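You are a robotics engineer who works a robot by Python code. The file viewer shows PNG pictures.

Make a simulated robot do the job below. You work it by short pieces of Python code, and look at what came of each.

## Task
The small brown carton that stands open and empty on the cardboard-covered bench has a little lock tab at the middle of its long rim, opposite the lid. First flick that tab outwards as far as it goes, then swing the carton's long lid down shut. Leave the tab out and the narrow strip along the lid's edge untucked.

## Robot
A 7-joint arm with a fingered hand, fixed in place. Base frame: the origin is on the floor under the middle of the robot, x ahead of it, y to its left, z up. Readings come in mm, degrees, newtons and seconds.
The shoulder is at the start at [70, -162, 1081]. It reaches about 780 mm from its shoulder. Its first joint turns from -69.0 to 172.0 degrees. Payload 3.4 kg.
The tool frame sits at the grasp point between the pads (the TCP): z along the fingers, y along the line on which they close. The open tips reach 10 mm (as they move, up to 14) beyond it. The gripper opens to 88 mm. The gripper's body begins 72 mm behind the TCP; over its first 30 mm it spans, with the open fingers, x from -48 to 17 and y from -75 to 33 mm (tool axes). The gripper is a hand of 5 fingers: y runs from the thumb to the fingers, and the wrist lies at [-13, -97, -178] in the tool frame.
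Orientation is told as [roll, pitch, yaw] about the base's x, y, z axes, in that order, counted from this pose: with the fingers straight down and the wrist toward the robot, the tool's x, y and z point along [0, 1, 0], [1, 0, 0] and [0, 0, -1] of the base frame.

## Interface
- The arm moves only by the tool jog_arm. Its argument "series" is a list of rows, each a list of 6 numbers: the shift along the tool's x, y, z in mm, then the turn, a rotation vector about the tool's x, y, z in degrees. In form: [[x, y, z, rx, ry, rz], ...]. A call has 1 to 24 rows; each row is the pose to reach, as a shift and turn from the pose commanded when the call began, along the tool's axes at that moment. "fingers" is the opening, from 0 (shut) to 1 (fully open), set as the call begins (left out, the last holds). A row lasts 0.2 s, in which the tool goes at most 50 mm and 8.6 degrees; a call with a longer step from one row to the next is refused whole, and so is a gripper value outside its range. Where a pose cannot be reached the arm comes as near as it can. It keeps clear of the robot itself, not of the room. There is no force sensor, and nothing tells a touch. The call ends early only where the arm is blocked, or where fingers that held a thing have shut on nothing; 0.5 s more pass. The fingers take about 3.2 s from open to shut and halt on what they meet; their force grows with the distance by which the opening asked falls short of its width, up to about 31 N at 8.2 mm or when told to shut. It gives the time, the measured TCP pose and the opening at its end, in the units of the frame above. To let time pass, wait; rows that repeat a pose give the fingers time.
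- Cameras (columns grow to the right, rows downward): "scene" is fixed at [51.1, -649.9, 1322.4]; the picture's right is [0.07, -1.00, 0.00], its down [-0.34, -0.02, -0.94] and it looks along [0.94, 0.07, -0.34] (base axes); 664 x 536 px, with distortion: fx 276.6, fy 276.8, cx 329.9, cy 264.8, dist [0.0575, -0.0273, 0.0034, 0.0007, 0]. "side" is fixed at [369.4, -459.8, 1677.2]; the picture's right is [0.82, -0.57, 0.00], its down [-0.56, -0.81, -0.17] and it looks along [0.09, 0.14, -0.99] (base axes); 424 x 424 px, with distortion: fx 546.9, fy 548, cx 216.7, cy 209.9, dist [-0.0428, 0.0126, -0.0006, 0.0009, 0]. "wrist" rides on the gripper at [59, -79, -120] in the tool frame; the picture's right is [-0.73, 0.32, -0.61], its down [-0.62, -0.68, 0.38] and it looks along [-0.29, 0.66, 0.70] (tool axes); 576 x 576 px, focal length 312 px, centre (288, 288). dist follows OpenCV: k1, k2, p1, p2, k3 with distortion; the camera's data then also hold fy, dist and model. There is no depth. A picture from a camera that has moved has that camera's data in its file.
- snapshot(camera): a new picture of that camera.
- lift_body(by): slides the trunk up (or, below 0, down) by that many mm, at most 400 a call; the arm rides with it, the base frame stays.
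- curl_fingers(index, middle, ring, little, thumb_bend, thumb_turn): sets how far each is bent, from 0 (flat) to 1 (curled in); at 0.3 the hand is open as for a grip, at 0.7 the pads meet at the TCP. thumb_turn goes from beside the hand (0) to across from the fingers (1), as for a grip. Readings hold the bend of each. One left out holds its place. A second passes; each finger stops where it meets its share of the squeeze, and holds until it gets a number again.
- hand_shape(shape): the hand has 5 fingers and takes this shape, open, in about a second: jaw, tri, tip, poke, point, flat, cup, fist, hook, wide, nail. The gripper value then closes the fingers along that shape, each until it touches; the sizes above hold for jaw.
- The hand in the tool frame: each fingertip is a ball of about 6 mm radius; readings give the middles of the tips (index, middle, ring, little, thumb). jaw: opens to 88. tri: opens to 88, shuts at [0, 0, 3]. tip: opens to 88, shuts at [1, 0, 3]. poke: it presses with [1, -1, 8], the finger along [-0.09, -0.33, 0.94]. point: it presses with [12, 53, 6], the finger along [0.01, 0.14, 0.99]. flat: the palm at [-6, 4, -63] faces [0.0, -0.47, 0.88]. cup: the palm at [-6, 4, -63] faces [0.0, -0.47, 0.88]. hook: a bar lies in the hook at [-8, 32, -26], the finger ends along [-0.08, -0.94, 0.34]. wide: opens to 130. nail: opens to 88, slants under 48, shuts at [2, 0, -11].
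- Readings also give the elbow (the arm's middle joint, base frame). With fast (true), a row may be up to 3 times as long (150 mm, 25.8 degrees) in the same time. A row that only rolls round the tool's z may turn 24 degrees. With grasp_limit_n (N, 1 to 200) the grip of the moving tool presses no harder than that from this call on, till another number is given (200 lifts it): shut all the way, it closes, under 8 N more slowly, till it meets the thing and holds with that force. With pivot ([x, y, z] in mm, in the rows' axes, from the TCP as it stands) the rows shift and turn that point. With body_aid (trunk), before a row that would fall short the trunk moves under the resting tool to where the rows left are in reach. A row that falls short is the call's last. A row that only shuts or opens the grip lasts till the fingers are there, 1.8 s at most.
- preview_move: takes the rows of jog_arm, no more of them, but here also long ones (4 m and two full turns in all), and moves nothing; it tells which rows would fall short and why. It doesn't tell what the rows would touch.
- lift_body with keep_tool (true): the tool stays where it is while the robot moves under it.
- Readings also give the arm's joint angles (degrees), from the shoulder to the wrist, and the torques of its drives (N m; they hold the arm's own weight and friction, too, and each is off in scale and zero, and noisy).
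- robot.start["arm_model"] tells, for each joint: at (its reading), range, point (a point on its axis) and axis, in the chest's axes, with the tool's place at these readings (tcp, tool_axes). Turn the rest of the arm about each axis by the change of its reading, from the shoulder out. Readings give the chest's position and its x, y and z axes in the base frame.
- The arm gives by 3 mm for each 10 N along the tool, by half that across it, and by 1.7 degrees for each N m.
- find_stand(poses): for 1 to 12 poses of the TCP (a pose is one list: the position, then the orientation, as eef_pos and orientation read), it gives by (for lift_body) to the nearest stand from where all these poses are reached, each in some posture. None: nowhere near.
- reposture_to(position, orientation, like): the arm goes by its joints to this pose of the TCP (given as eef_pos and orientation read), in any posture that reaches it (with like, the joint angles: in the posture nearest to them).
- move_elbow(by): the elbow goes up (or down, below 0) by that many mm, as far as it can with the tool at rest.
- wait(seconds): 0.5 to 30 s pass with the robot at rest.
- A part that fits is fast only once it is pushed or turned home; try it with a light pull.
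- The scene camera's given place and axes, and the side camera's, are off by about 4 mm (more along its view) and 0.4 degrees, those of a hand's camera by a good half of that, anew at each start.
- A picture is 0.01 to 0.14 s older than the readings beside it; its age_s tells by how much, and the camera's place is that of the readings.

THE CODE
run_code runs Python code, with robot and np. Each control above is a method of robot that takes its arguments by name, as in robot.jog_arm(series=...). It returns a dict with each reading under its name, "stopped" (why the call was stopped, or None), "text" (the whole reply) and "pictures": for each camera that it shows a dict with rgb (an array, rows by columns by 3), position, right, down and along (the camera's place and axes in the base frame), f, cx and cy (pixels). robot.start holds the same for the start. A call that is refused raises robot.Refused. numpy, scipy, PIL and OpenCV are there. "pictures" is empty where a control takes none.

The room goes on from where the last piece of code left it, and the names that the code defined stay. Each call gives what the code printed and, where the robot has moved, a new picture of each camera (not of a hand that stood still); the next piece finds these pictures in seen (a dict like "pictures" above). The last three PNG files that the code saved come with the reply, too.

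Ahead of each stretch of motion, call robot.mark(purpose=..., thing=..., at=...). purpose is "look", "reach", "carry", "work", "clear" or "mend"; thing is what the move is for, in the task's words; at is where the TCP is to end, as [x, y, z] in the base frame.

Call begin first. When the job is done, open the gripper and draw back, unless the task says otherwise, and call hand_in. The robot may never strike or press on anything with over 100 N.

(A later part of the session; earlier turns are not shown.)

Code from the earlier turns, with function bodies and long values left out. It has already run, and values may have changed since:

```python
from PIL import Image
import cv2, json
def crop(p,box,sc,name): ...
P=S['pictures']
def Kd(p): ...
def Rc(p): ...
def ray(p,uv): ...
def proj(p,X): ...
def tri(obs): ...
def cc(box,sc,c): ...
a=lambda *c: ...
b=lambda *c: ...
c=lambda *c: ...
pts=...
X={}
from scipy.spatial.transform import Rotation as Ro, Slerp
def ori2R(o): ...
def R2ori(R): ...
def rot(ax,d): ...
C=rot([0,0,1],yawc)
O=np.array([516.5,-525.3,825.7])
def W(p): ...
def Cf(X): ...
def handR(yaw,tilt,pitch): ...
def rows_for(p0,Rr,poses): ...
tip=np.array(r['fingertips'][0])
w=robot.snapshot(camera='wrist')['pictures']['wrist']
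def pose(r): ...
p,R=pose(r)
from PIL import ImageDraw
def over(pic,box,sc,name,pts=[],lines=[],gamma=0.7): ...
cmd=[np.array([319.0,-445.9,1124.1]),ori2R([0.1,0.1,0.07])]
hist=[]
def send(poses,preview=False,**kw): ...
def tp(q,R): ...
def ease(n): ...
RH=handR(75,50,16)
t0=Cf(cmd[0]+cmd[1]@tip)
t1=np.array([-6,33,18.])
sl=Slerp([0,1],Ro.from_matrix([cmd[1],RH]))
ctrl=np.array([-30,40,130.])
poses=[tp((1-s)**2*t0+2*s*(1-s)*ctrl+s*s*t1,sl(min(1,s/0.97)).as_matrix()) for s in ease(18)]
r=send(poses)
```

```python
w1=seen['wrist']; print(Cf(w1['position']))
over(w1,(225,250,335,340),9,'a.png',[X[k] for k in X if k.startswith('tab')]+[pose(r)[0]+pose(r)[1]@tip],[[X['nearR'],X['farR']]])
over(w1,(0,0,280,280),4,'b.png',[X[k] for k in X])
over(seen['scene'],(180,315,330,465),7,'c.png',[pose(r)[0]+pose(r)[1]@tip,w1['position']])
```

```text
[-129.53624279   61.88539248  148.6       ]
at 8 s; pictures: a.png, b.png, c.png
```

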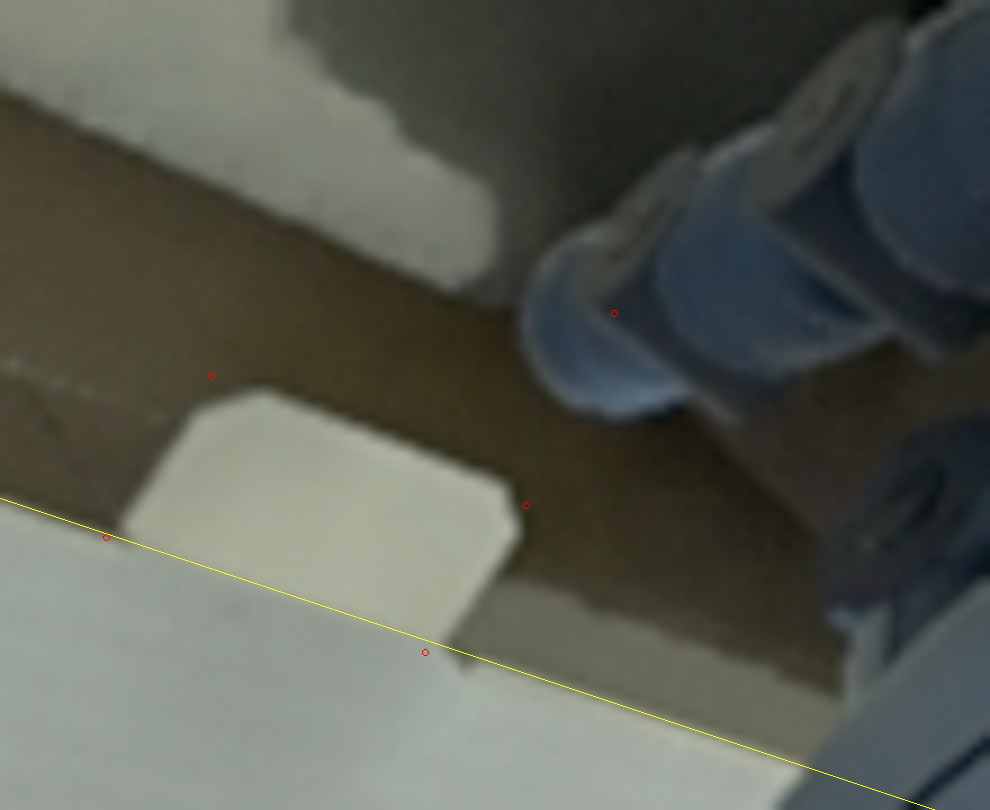

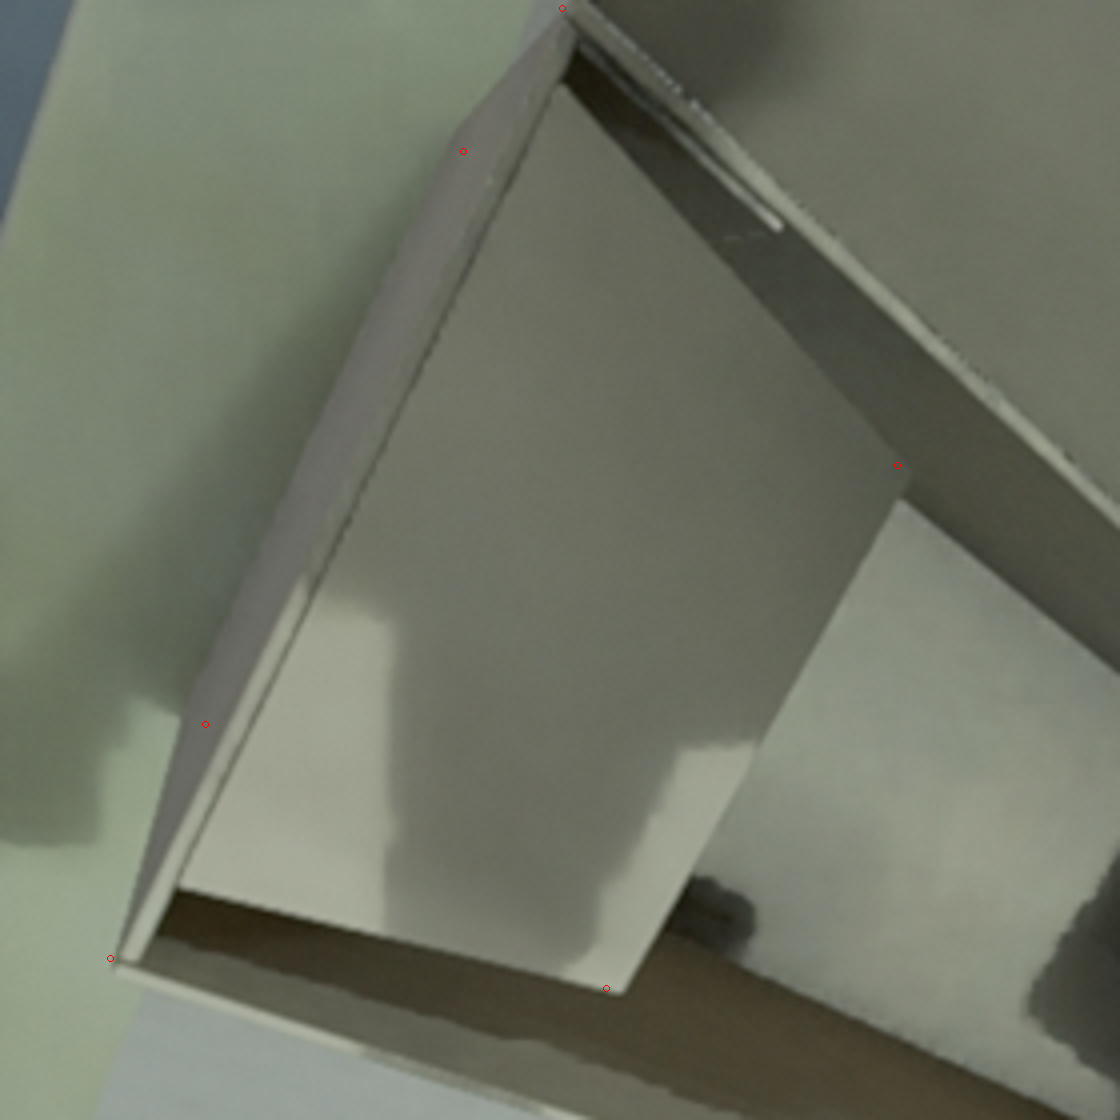

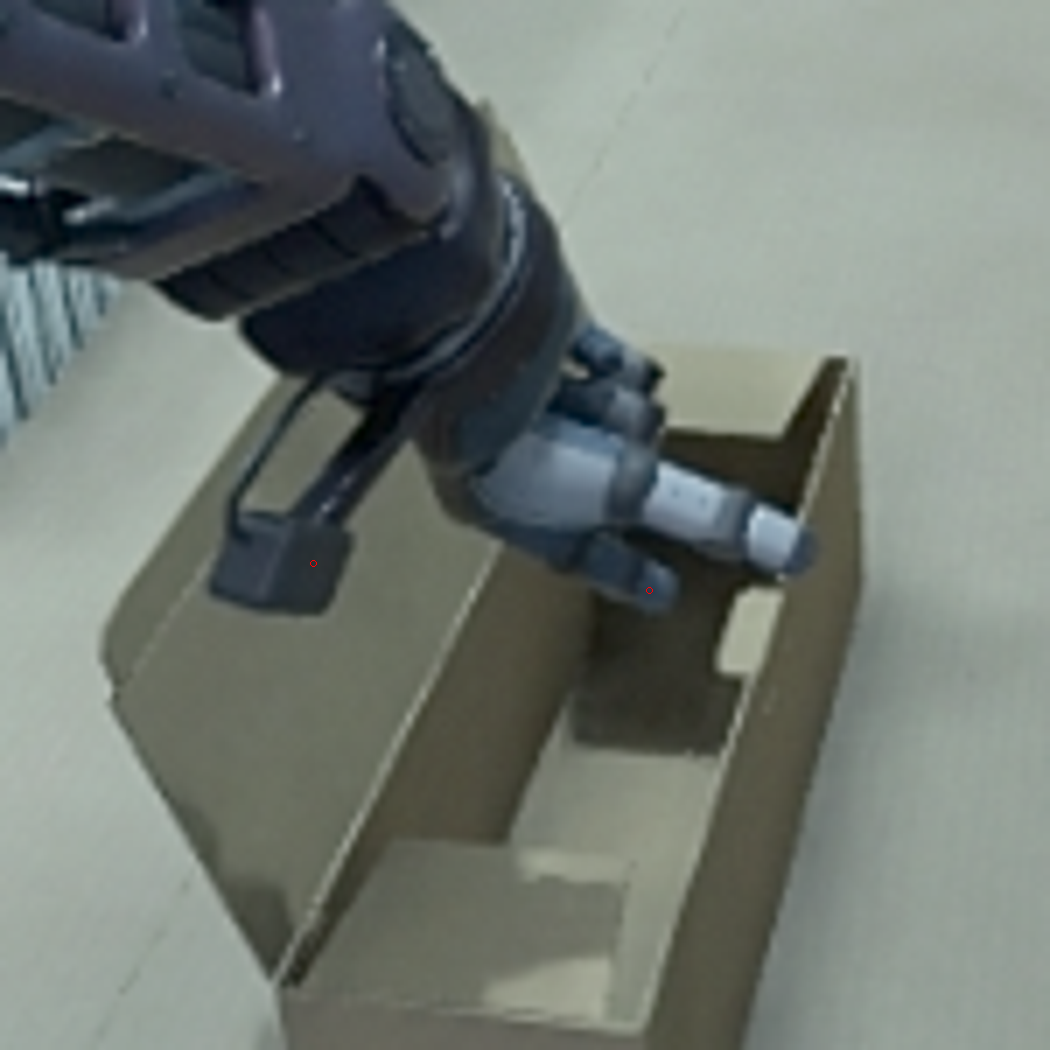

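```python
def onplane(pic,uv,n,X0):
    o,d=ray(pic,uv); n=np.array(n,float); return o+d*((np.array(X0)-o)@n)/(d@n)
for nm,q in dict(rootN=(122,527),chN1=(195,412),chN2=(262,388),chF1=(505,485),chF2=(521,533),rootF=(440,648),outF=(462,672),outN=(120,545)).items():
    print(nm,Cf(onplane(w1,cc((225,250),9,q),[0,0,1],O)).round(1))
e=lambda *c:(w1,cc((0,0),4,c))
for k,o in dict(nearR=e(112,968),flapN_R=e(622,994),flapN_L=e(912,472),nearL=e(566,14),botNearR=e(178,725),botNearL=e(455,135)).items():
    Y,er=tri(pts[k]+[o]); print(k,Cf(Y).round(1),er)
    Y,er=tri([pts[k][1],o]); print('   ww',Cf(Y).round(1),er)
for k in X: print(k,Cf(X[k]).round(1))
# finger joints in tool frame
p,R=pose(r)
for nm,q,x in [('tip',(610,322),4.6),('dipside',(640,220),10.6),('pipside',(822,112),12),('dip',(690,290),5.2),('pip',(900,200),6)]:
    print(nm,(R.T@(onplane(w1,cc((225,250),9,q),R[:,0],p+R[:,0]*x)-p)).round(1))
print((C.T@R).round(2))
```

```text
rootN [-15.4   0.9   0. ]
chN1 [-15.5  10.6   0. ]
chN2 [-11.7  14.    0. ]
chF1 [12.7 13.9  0. ]
chF2 [17.  10.8  0. ]
rootF [16.6 -0.2  0. ]
outF [20.1 -1.5  0. ]
outN [-14.7  -0.4   0. ]
nearR [-121.2   -0.7   -1.5] [array([-1.4,  0.4]), array([0.4, 0.9]), array([1.7, 0.2]), array([-0.5, -1.7])]
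   ww [-121.3    0.6    1.2] [array([0.6, 0.1]), array([-0.1, -2. ])]
flapN_R [-79.   17.2   1.7] [array([-1.1,  0.3]), array([0.5, 0.4]), array([ 1.6, -0.2]), array([-2.7, -1.2])]
   ww [-76.3  16.4  -3. ] [array([0.4, 0.1]), array([ 0. , -1.3])]
flapN_L [-79.   84.3   1.4] [array([-0.8,  0.1]), array([0.6, 0.5]), array([ 0.9, -0.6]), array([-2.7, -1.2])]
   ww [-76.5  85.2  -3.2] [array([ 0. , -0.2]), array([-0.7, -0.1])]
nearL [-121.    96.    -1.7] [array([-1.2,  0.5]), array([0.5, 1. ]), array([ 1.2, -0.4]), array([-0.5, -0.9])]
   ww [-120.3   96.8   -3.3] [array([0. , 0.5]), array([ 1.9, -0.3])]
botNearR [-119.2   -2.  -108.5] [array([-0.6,  0.4]), array([0.7, 0.7]), array([ 2.3, -0. ])]
   ww [-120.5   -0.2 -103.3] [array([0.6, 0.3]), array([ 0.6, -1.6])]
botNearL [-119.5   95.8 -108.5] [array([-0.6,  0.1]), array([-0. ,  0.2]), array([0.5, 2.2])]
   ww [-120.2   96.2 -105.5] [array([-0., -0.]), array([-0.,  0.])]
nearL [-121.2   96.    -1.5]
nearR [-121.2   -0.5   -1.9]
farR [121.7   0.4   1. ]
farL [120.1  95.    3.3]
lidNear [-120.9  126.9   90.2]
lidFar [116.6 127.3 102.2]
stripFar [115.6 130.  106.8]
tabRootNear [-16.5   0.1   0.5]
tabRootFar [15.6 -0.9  0. ]
tabTipNear [-14.8  13.   -1.5]
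tabTipFar [16.4 12.9 -0.7]
botNearL [-118.3   95.7 -110.5]
botNearR [-116.9   -1.7 -112.6]
slotN [-18.  126.5  94.8]
slotF [ 16.3 126.6  94.8]
flapN_L [-79.5  84.2   1.4]
flapN_R [-79.5  17.2   1.9]
flapF_L [79.4 84.6  1.4]
flapF_R [80.1 16.7  1.5]
tip [ 4.6 42.5  4.7]
dipside [10.6 39.5 -6.8]
pipside [ 12.   34.5 -26.9]
dip [ 5.2 38.8 -5.9]
pip [  6.   32.4 -27.7]
[[-0.87  0.45  0.18]
 [ 0.16  0.62 -0.77]
 [-0.46 -0.64 -0.62]]
at 8 s; pictures: none, as the robot has not moved
```

```python
ref={k:seen[k] for k in seen}
path=[(-5,31,14),(-4,27,5),(-2,23,-6),(0,17.5,-14),(2,11.5,-17)]
poses=[tp(np.array(q)-[1,0,0],RH) for q in path]
robot.mark(purpose="reach",thing="lock tab",at=[float(v) for v in poses[-1][0]])
r=send(poses)
wa=robot.snapshot(camera='wrist')['pictures']['wrist']
path=[(2,10.3,-13),(2,10.2,-8),(2,10.2,-3),(1.5,10.2,2),(1,9.3,6),(1,7,9),(1,4.5,10.6)]
poses=[tp(np.array(q)-[1,0,0],RH) for q in path]
robot.mark(purpose="work",thing="lock tab",at=[float(v) for v in poses[-1][0]])
r=send(poses)
def tabline(a,h=(0.7,-1)):
    a=np.radians(a); return [W((u,h[0]+l*np.cos(a),h[1]+l*np.sin(a))) for u,l in [(-15.5,0),(-15.5,10),(-11.7,13.3),(12.7,13.3),(16.7,10),(16.7,0)]]
def look(angs=(90,120,150,180)):
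    w=robot.snapshot(camera='wrist')['pictures']['wrist']
    over(w,(240,240,340,330),9,'b.png',[],[[X['nearR'],X['farR']]]+[tabline(a) for a in angs])
    over(w,(240,240,340,330),9,'c.png')
    return w
over(wa,(240,240,340,330),9,'a.png',[],[tabline(0)])
w2=look()
```

```text
stopped None err [ 0.1  0.9 -0.5] [-0.02 -0.01  0.11] tip [ 4.6 43.3  4.6] tipC [  1.   12.4 -17.5] q [-51.1, 132.2, -2.7, 79.3, -65.4, 19.9, 116.6]
stopped None err [ 1.1 -1.1  0.6] [-0.15 -0.    0.18] tip [ 4.6 43.3  4.6] tipC [ 1.1  3.4 11.2] q [-46.0, 130.3, -2.2, 78.9, -63.9, 24.9, 112.0]
at 11 s; pictures: scene, wrist, side, a.png, b.png, c.png
```

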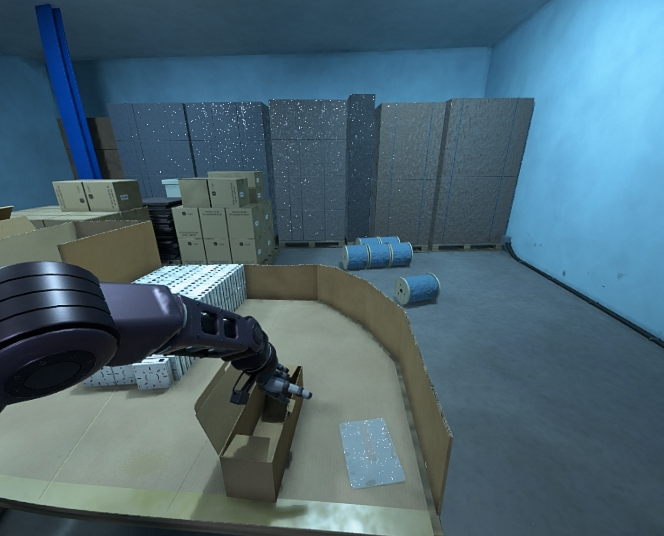

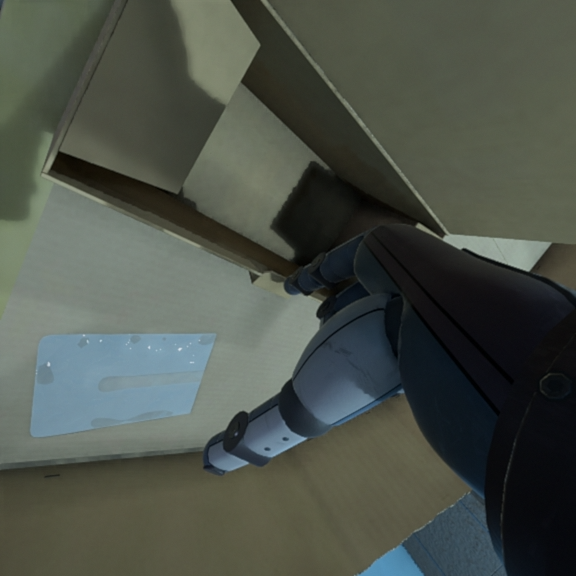

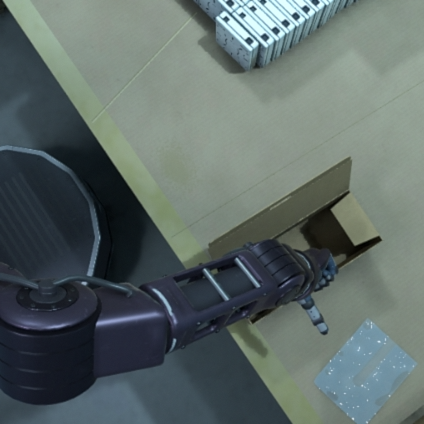

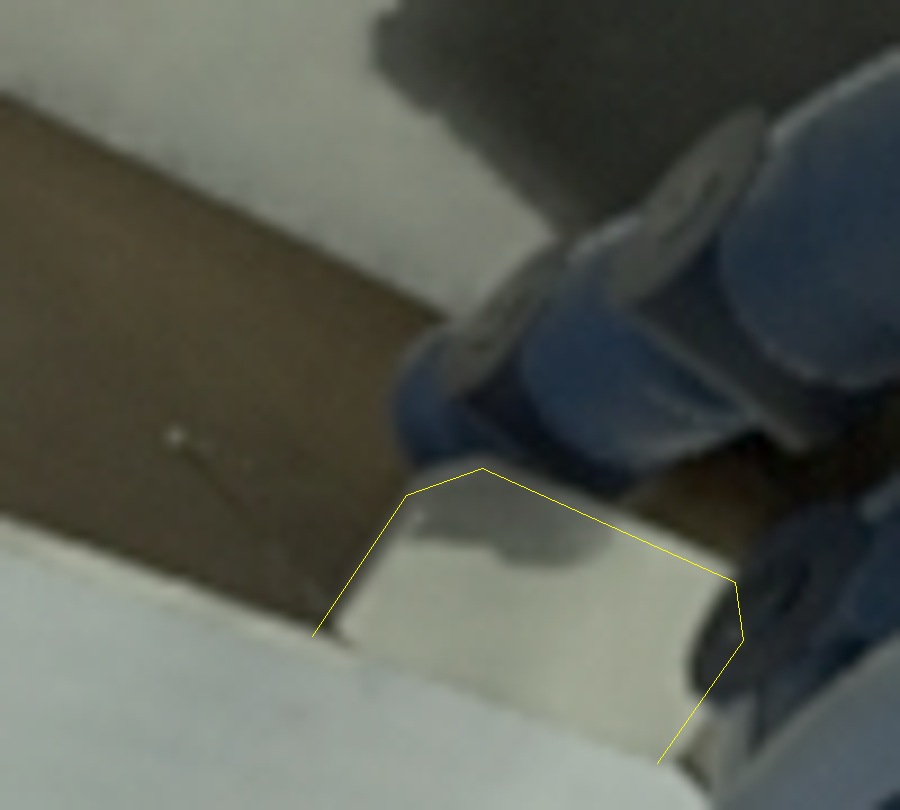

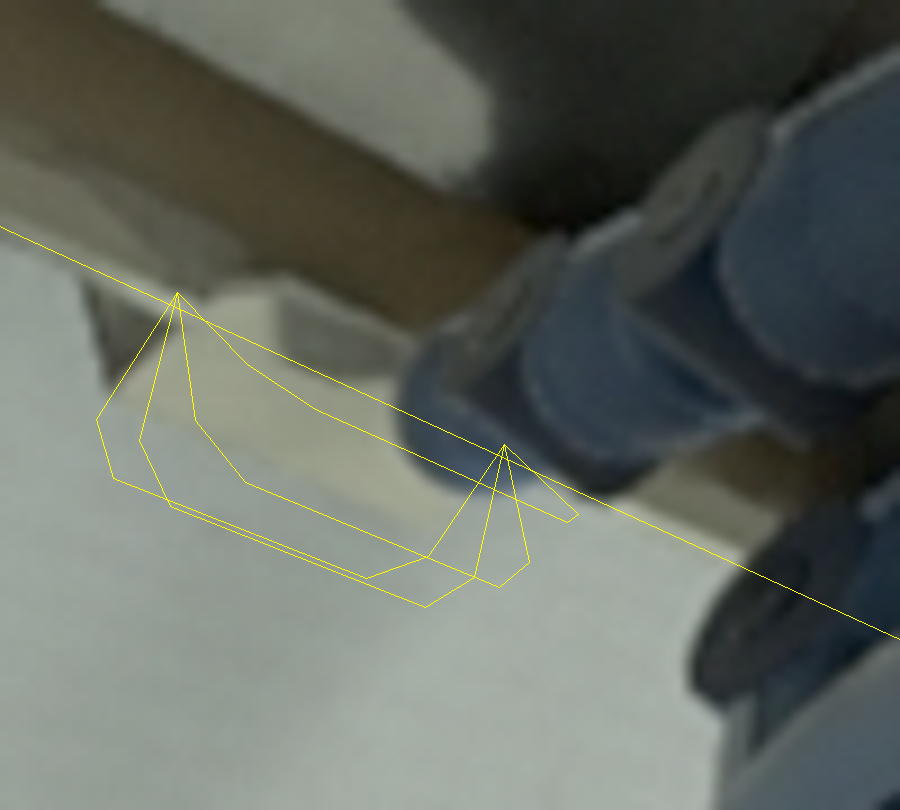

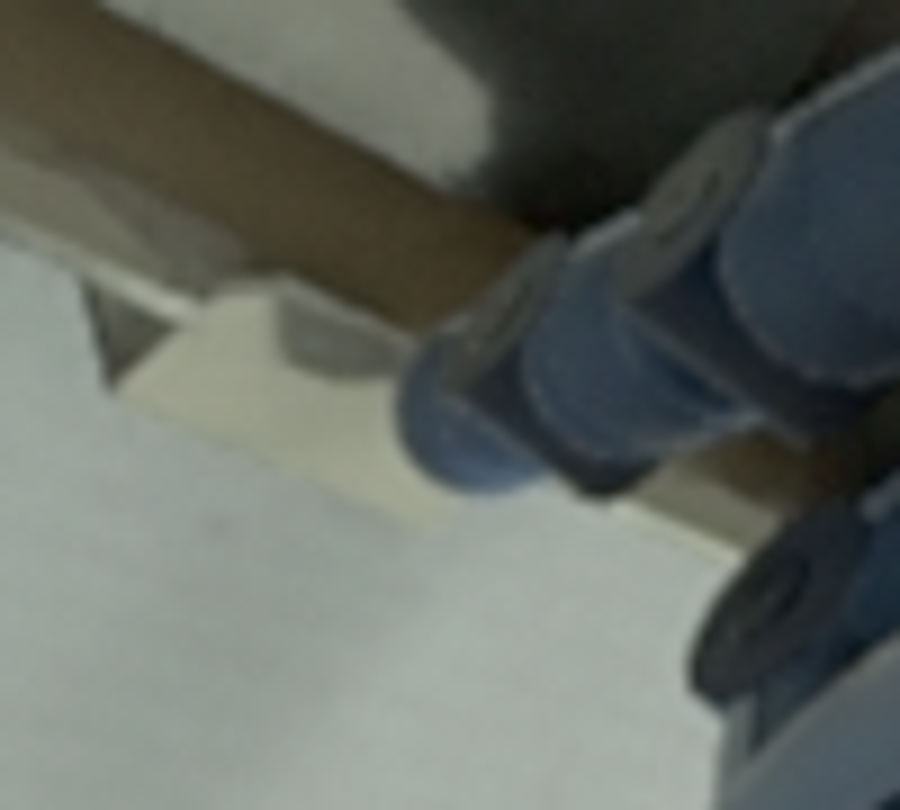

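```python
def avg(cam,n=6):
    ps=[robot.snapshot(camera=cam)['pictures'][cam] for i in range(n)]
    q=dict(ps[-1]); q['rgb']=np.mean([x['rgb'] for x in ps],0); return q
def enh(pic,box,sc,name,lines=[],pts=[]):
    a_=pic['rgb'][box[1]:box[3],box[0]:box[2]].astype(np.float32)
    a_=cv2.resize(a_,None,fx=sc,fy=sc,interpolation=cv2.INTER_CUBIC)
    lo,hi=np.percentile(a_,[0.5,99.8]); a_=np.clip((a_-lo)/(hi-lo),0,1)
    g=a_.mean(2,keepdims=True); a_=np.clip(g+(a_-g)*1.8,0,1)**0.8
    im=Image.fromarray((a_*255).astype(np.uint8)); d=ImageDraw.Draw(im)
    f=lambda X:(proj(pic,X)+0.5-np.array(box[:2]))*sc
    for L in lines: d.line([tuple(u) for u in f(L)],fill='red')
    for X_ in pts:
        u=f(X_)[0]; d.ellipse([u[0]-3,u[1]-3,u[0]+3,u[1]+3],outline='red')
    im.save(name)
w2=avg('wrist');sc2=avg('scene');sd2=avg('side')
enh(w2,(235,255,305,310),14,'a.png')
enh(sc2,(265,380,320,435),16,'b.png')
enh(sd2,(290,250,350,310),15,'c.png')
for nm,q in dict(rootN=(113,392),stem=(82,280),ch1=(220,287),ch2=(283,274),rootF=(430,535)).items():
    u={'ch2':-11.7,'rootF':16.7}.get(nm,-15.3)
    print(nm,Cf(onplane(w2,cc((240,240),9,q),C[:,0],W((u,0,0)))).round(1))
print(Cf(w2['position']))
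```

```text
rootN [-15.3  -7.2  -1.4]
stem [-15.3  -3.6 -11. ]
ch1 [-15.3   2.9   2.1]
ch2 [-11.7   5.5   2.3]
rootF [16.7 -8.1 -2.2]
[-123.89558839   33.54896684  141.8       ]
at 11 s; pictures: a.png, b.png, c.png
```

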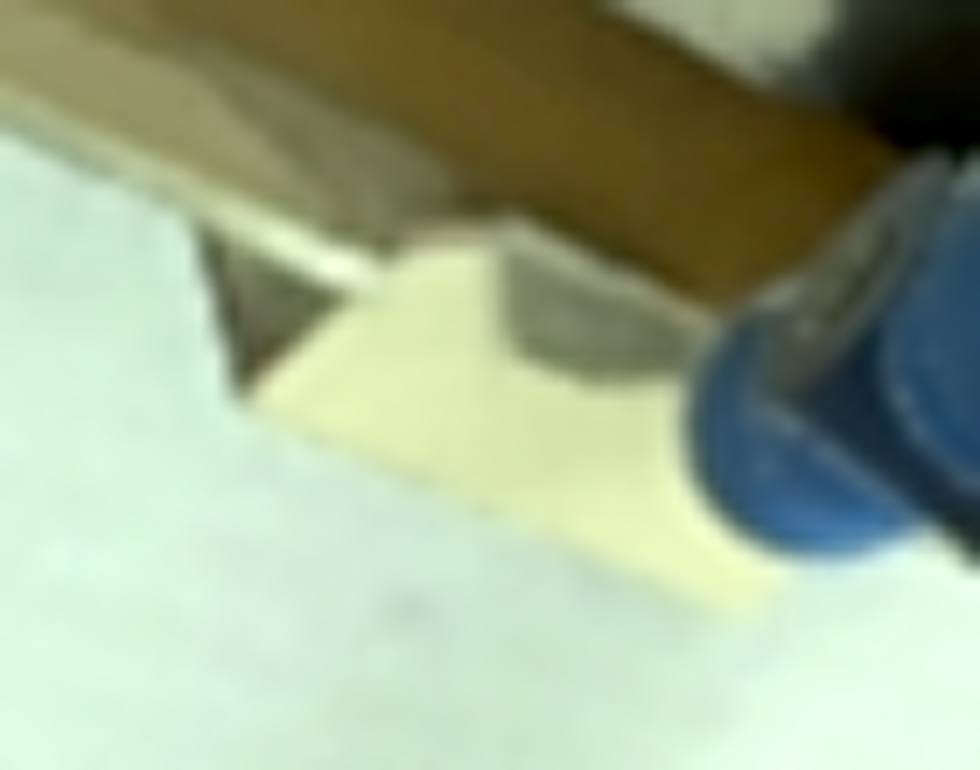

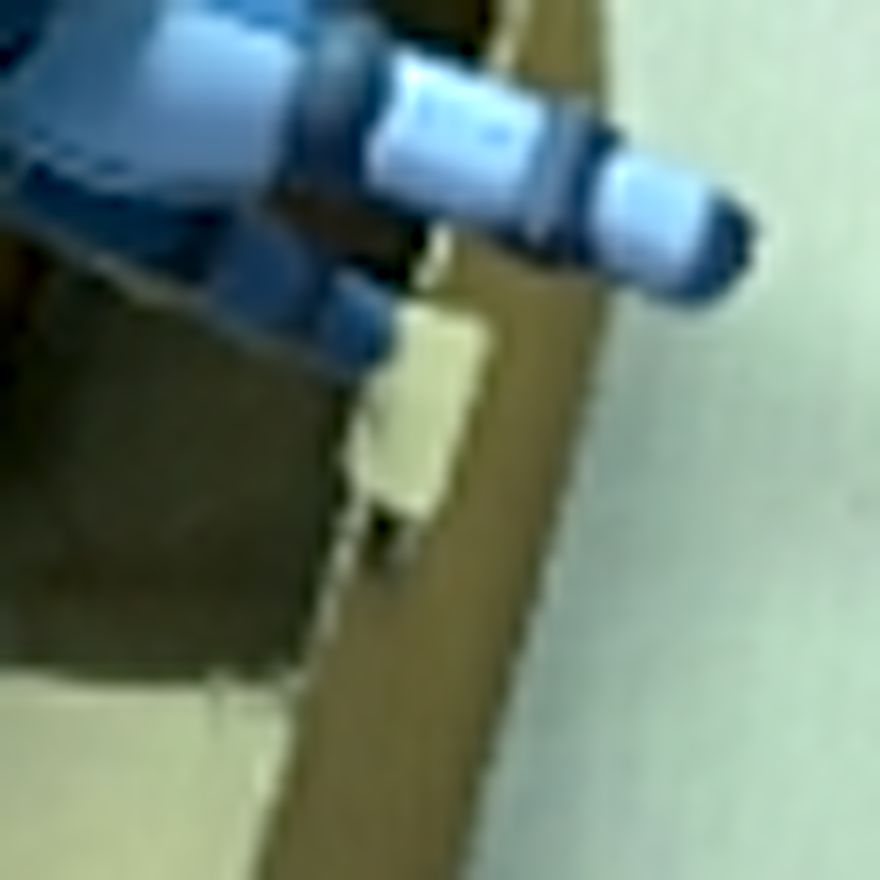

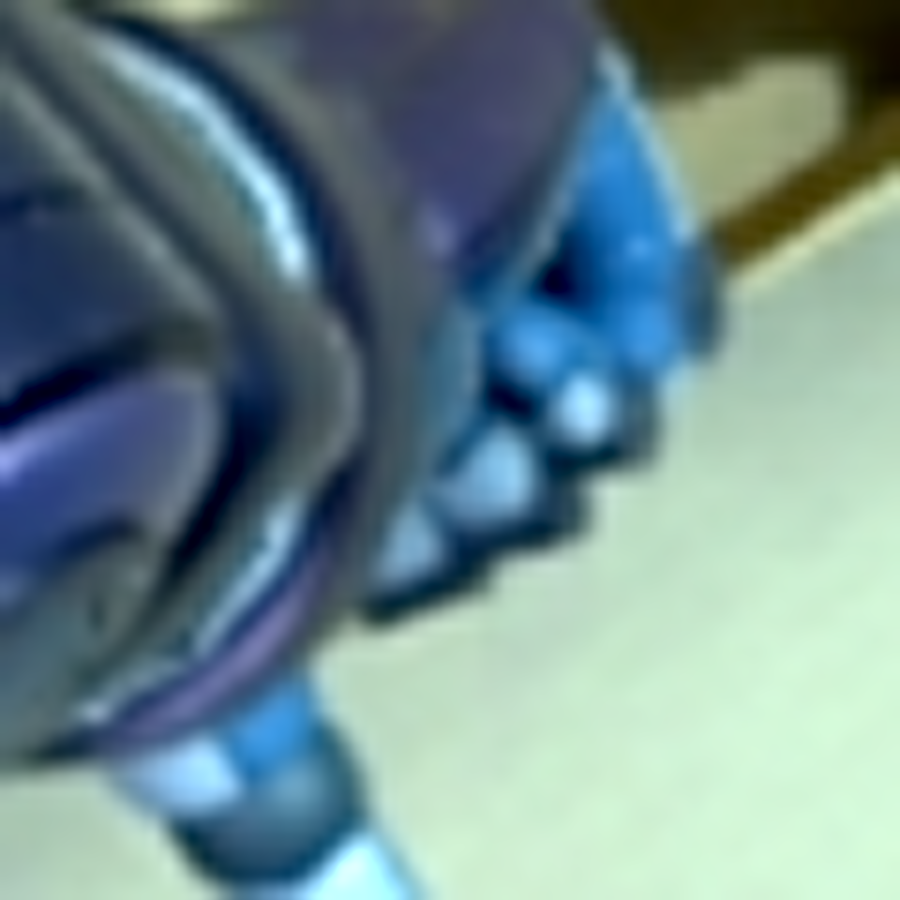

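```python
# light direction from the tab's shadow on the carton's floor (start picture)
for wf in (-107,-110):
    s1=Cf(onplane(P['side'],cc((195,145),5,(443,727)),[0,0,1],W((0,0,wf))))
    L=s1-np.array([0.5,14,-0.5]); L/=np.linalg.norm(L); print(s1.round(1),L.round(3))
th=np.radians(19); nrm=np.array([0,-np.sin(th),np.cos(th)]); P0=np.array([0,-7.4,-1.6])
camC=Cf(w2['position']); ball=np.array([1.1,3.4,11.2]); d=(ball-camC)/np.linalg.norm(ball-camC)
e1=np.cross(L,[0,1,0]);e1/=np.linalg.norm(e1);e2=np.cross(L,e1)
def shadow(cn,rad=5.2):
    out=[]
    for t in np.linspace(0,2*np.pi,40):
        q=cn+rad*(np.cos(t)*e1+np.sin(t)*e2); out.append(W(q+L*((P0-q)@nrm)/(L@nrm)))
    return out
f1=np.cross(d,[0,1,0]);f1/=np.linalg.norm(f1);f2=np.cross(d,f1)
circ=[W(ball+5.2*(np.cos(t)*f1+np.sin(t)*f2)) for t in np.linspace(0,2*np.pi,40)]
enh(w2,(235,255,305,310),14,'a.png',[shadow(ball),circ])
enh(w2,(30,135,100,205),12,'b.png',[],[W((-121,0,0))])
print(proj(wa,W((-121,0,0))))
u0=proj(wa,W((-121,0,0)))[0].astype(int)
boxa=(u0[0]-15,u0[1]-35,u0[0]+55,u0[1]+35); print(boxa)
enh(wa,boxa,12,'c.png',[],[W((-121,0,0))])
```

```text
[ -41.9   13.6 -107. ] [-0.37  -0.003 -0.929]
[ -41.6   13.5 -110. ] [-0.359 -0.005 -0.934]
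[[ 19.89124364 220.36254557]]
(np.int64(4), np.int64(185), np.int64(74), np.int64(255))
at 11 s; pictures: a.png, b.png, c.png
```

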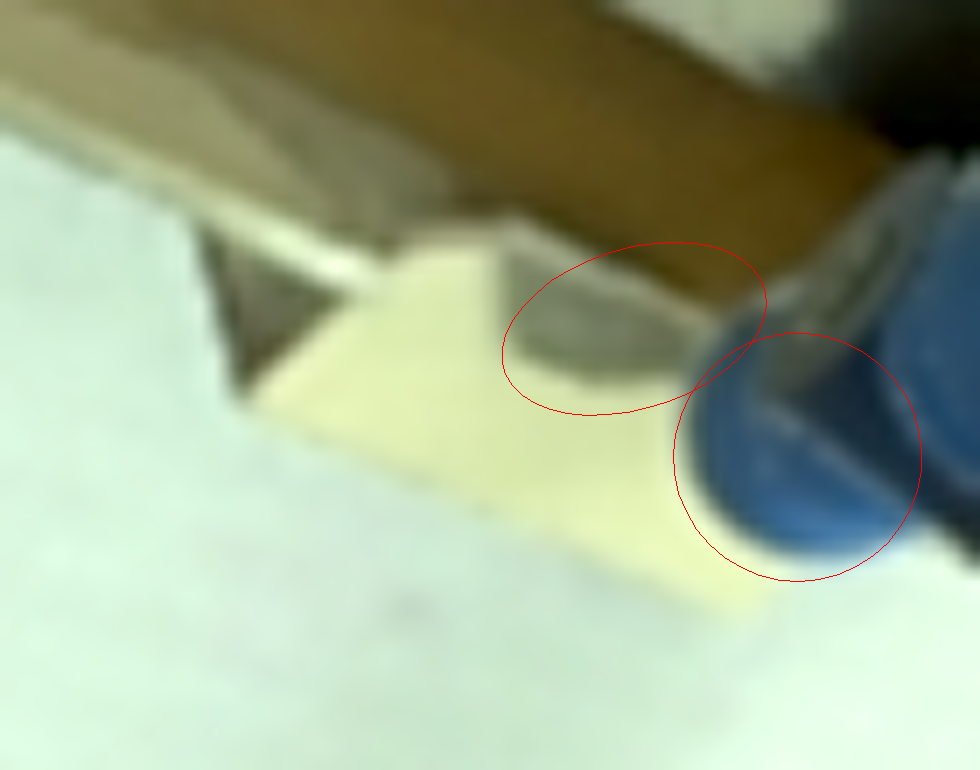

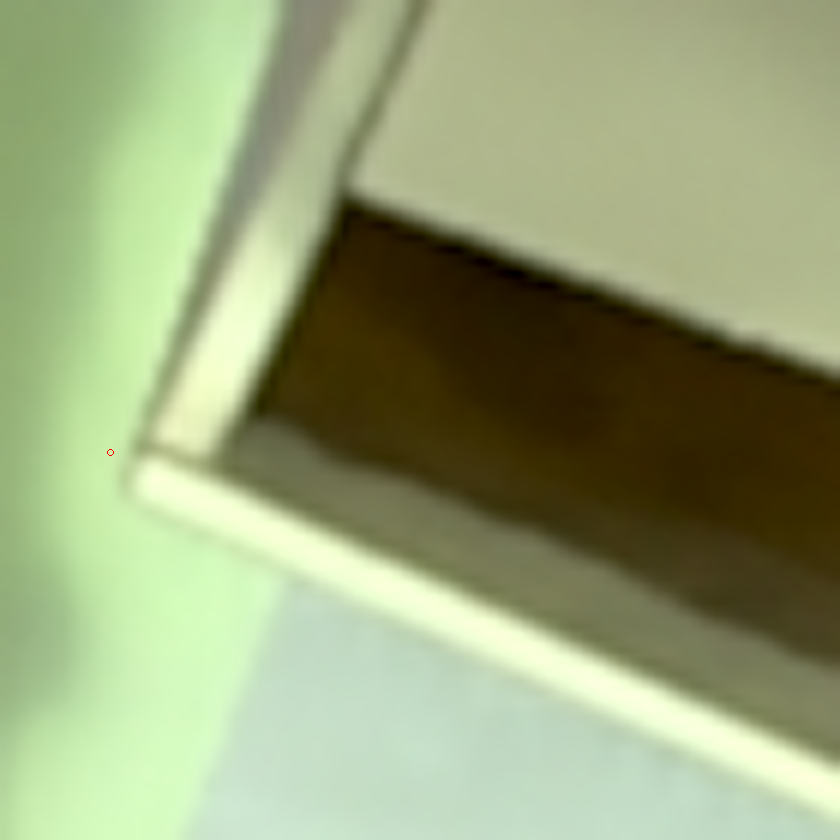

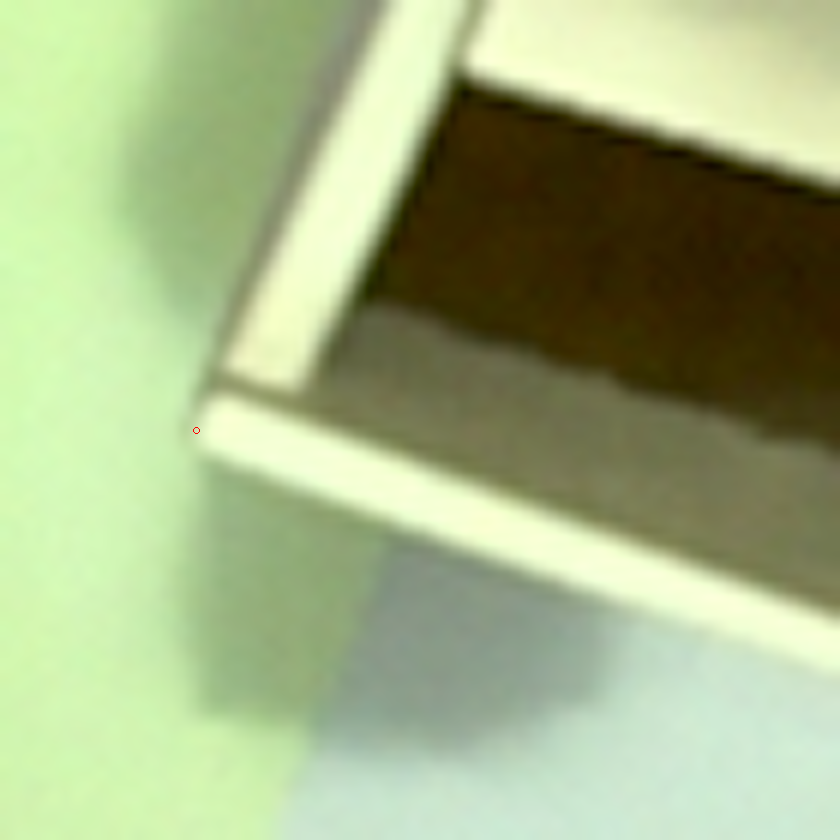

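```python
def shift(a_,b_,box):
    g=lambda x:cv2.GaussianBlur(np.asarray(x['rgb'],np.float32).mean(2),(0,0),0.7)[box[1]:box[3],box[0]:box[2]].copy()
    M=np.eye(2,3,dtype=np.float32)
    try:
        c_,M=cv2.findTransformECC(g(a_),g(b_),M,cv2.MOTION_TRANSLATION,(3,100,1e-5),None,1); return M[:,2].round(2),round(c_,3)
    except Exception as ex: return None
def moved():
    sc=avg('scene',4);sd=avg('side',4)
    print('side farR',shift(P['side'],sd,(368,226,392,252)),'side lid',shift(P['side'],sd,(338,148,362,174)),'scene lid',shift(P['scene'],sc,(188,398,208,428)),'scene nearR',shift(P['scene'],sc,(262,454,290,476)),'scene bot',shift(P['scene'],sc,(262,490,288,510)))
    return sc,sd
moved()
path=[(1,9,10.6),(1,13,8),(1,13.5,4.8),(1,10,4.6),(1,6.5,5.4),(1,3,5.8),(1,-0.5,5.8),(1,-4,5.4)]
poses=[tp(np.array(q)-[1,0,0],RH) for q in path]
robot.mark(purpose="work",thing="lock tab",at=[float(v) for v in poses[-1][0]])
r=send(poses)
def tabL(th,h=(0.3,-21)):
    t=np.radians(th); s=np.array([-np.sin(t),np.cos(t)]); n=np.array([np.cos(t),np.sin(t)])
    return [W((u,*(np.array(h)+a_*s+b_*n))) for u,a_,b_ in [(-15.3,0,0),(-15.3,20.7,0),(-15.3,20.7,10.3),(-11.7,20.7,13.6),(12.7,20.7,13.6),(16.7,20.7,10.3),(16.7,20.7,0),(16.7,0,0)]]
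sc3,sd3=moved(); w3=avg('wrist',4)
enh(w3,(235,245,315,315),12,'a.png')
enh(w3,(235,245,315,315),12,'b.png',[tabL(55)])
enh(sc3,(265,380,320,435),14,'c.png')
```

```text
side farR (array([-0.02, -0.02], dtype=float32), 0.996) side lid (array([-0.02,  0.01], dtype=float32), 1.0) scene lid (array([-0.06, -0.  ], dtype=float32), 0.996) scene nearR (array([0.65, 0.65], dtype=float32), 0.775) scene bot (array([ 1.1, -2.6], dtype=float32), 0.964)
stopped None err [0.5 0.6 1.2] [-0.15 -0.    0.18] tip [ 4.6 43.3  4.6] tipC [ 0.4 -3.4  6.6] q [-47.3, 129.1, -1.3, 77.3, -63.4, 25.0, 110.0]
side farR (array([-0.02,  0.01], dtype=float32), 0.997) side lid (array([-0.01, -0.  ], dtype=float32), 1.0) scene lid (array([-0.09,  0.04], dtype=float32), 0.998) scene nearR (array([1.78, 0.47], dtype=float32), 0.719) scene bot (array([ 1.71, -3.06], dtype=float32), 0.934)
at 13 s; pictures: scene, wrist, side, a.png, b.png, c.png
```

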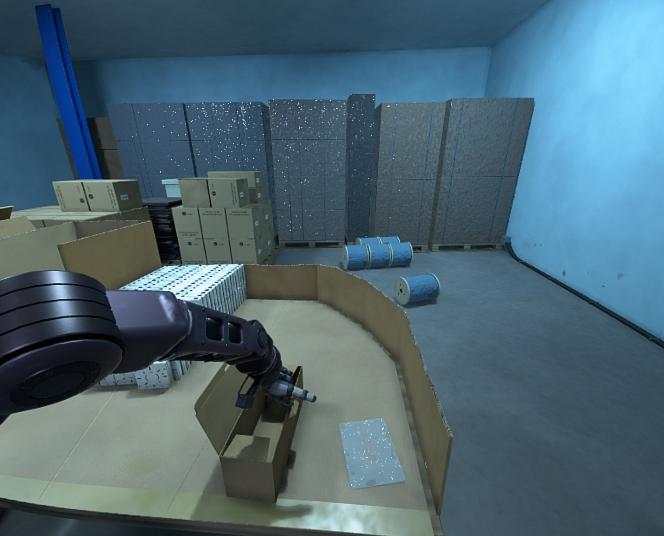

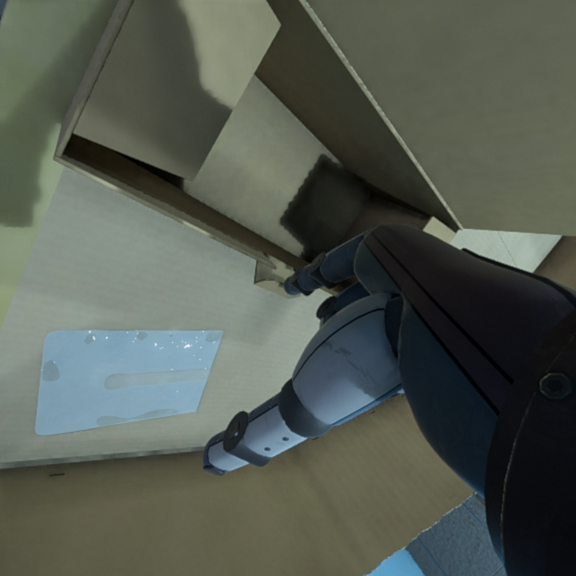

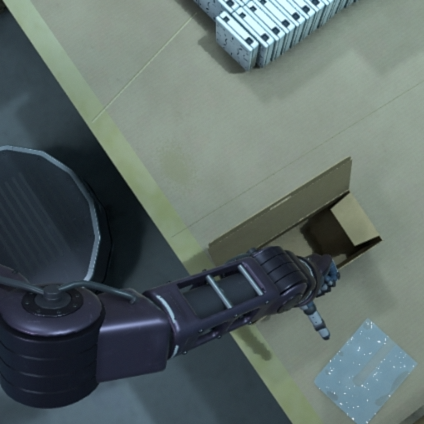

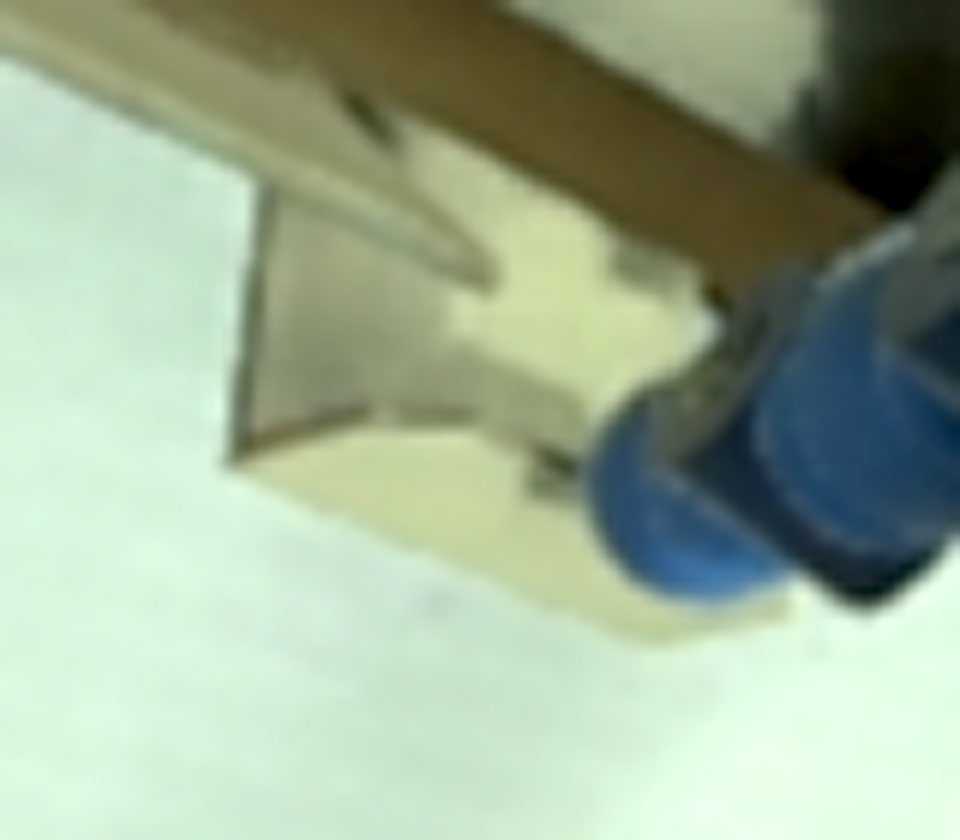

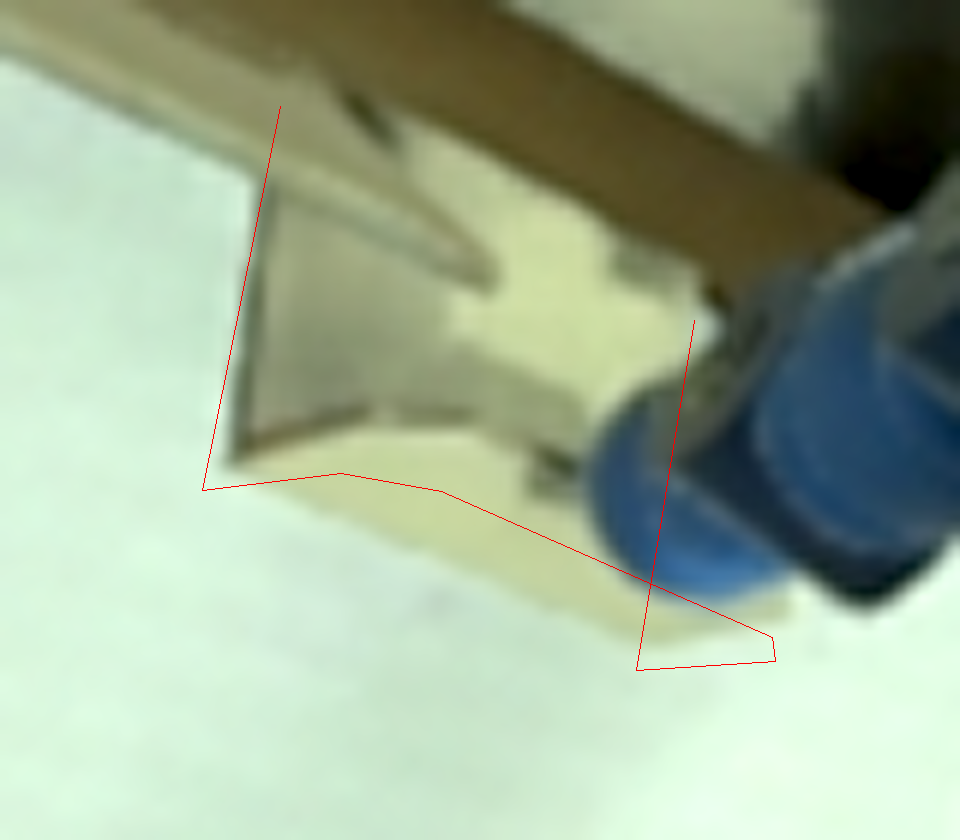

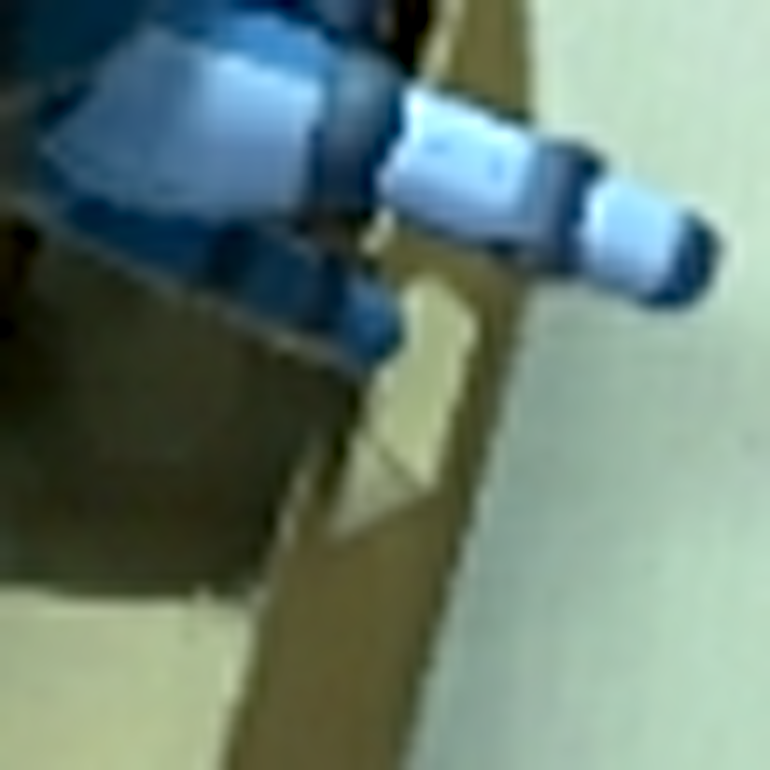

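```python
from scipy.optimize import least_squares
obs=[(w3,1,cc((235,245),12,(226,464))),(w3,2,cc((235,245),12,(368,422))),(w3,3,cc((235,245),12,(478,430))),(w3,6,cc((235,245),12,(655,648))),(w3,5,cc((235,245),12,(795,618)))]
def fit(obs):
    f=lambda x:np.concatenate([proj(p_,tabL(x[0],(x[1],x[2]))[i])[0]-uv for p_,i,uv in obs]+[[(x[1]-0.3)*0.3,(x[2]+21)*0.3]])
    s=least_squares(f,[50,0.3,-21]); print(s.x.round(1),s.fun.round(1))
fit(obs)
def ballq(th,rad=25.0,lag=12.5):
    a_=np.radians(th-33.3-lag); return np.array([0,0.3-rad*np.sin(a_),-21+rad*np.cos(a_)])
path=[ballq(59,25.8),ballq(65,25.2),ballq(71),ballq(76)]
print(np.round(path,1))
poses=[tp(q,RH) for q in path]
robot.mark(purpose="work",thing="lock tab",at=[float(v) for v in poses[-1][0]])
r=send(poses)
sc4,sd4=moved(); w4=avg('wrist',4)
enh(w4,(235,235,315,310),12,'a.png')
enh(w4,(235,235,315,310),12,'b.png',[tabL(72)])
enh(sc4,(265,385,320,440),14,'c.png')
```

```text
[ 48.    0.5 -22.5] [-0.1  0.   0.1 -0.  -0.6  0.2  0.2 -0.   0.5 -0.2  0.1 -0.5]
[[  0.   -5.6   4.1]
 [  0.   -8.    2.8]
 [  0.  -10.3   1.6]
 [  0.  -12.3   0.6]]
stopped None err [-1.3  1.1 -0.6] [-0.02 -0.01  0.21] tip [ 4.6 43.3  4.6] tipC [ -1.4 -11.2   0. ] q [-48.7, 127.8, 0.1, 75.3, -62.7, 25.5, 107.8]
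side farR (array([-0.04,  0.02], dtype=float32), 0.998) side lid (array([-0.06,  0.01], dtype=float32), 0.999) scene lid (array([-0.06,  0.02], dtype=float32), 0.998) scene nearR (array([ 3.13, -1.74], dtype=float32), 0.604) scene bot (array([ 1.98, -3.36], dtype=float32), 0.882)
at 14 s; pictures: scene, wrist, side, a.png, b.png, c.png
```

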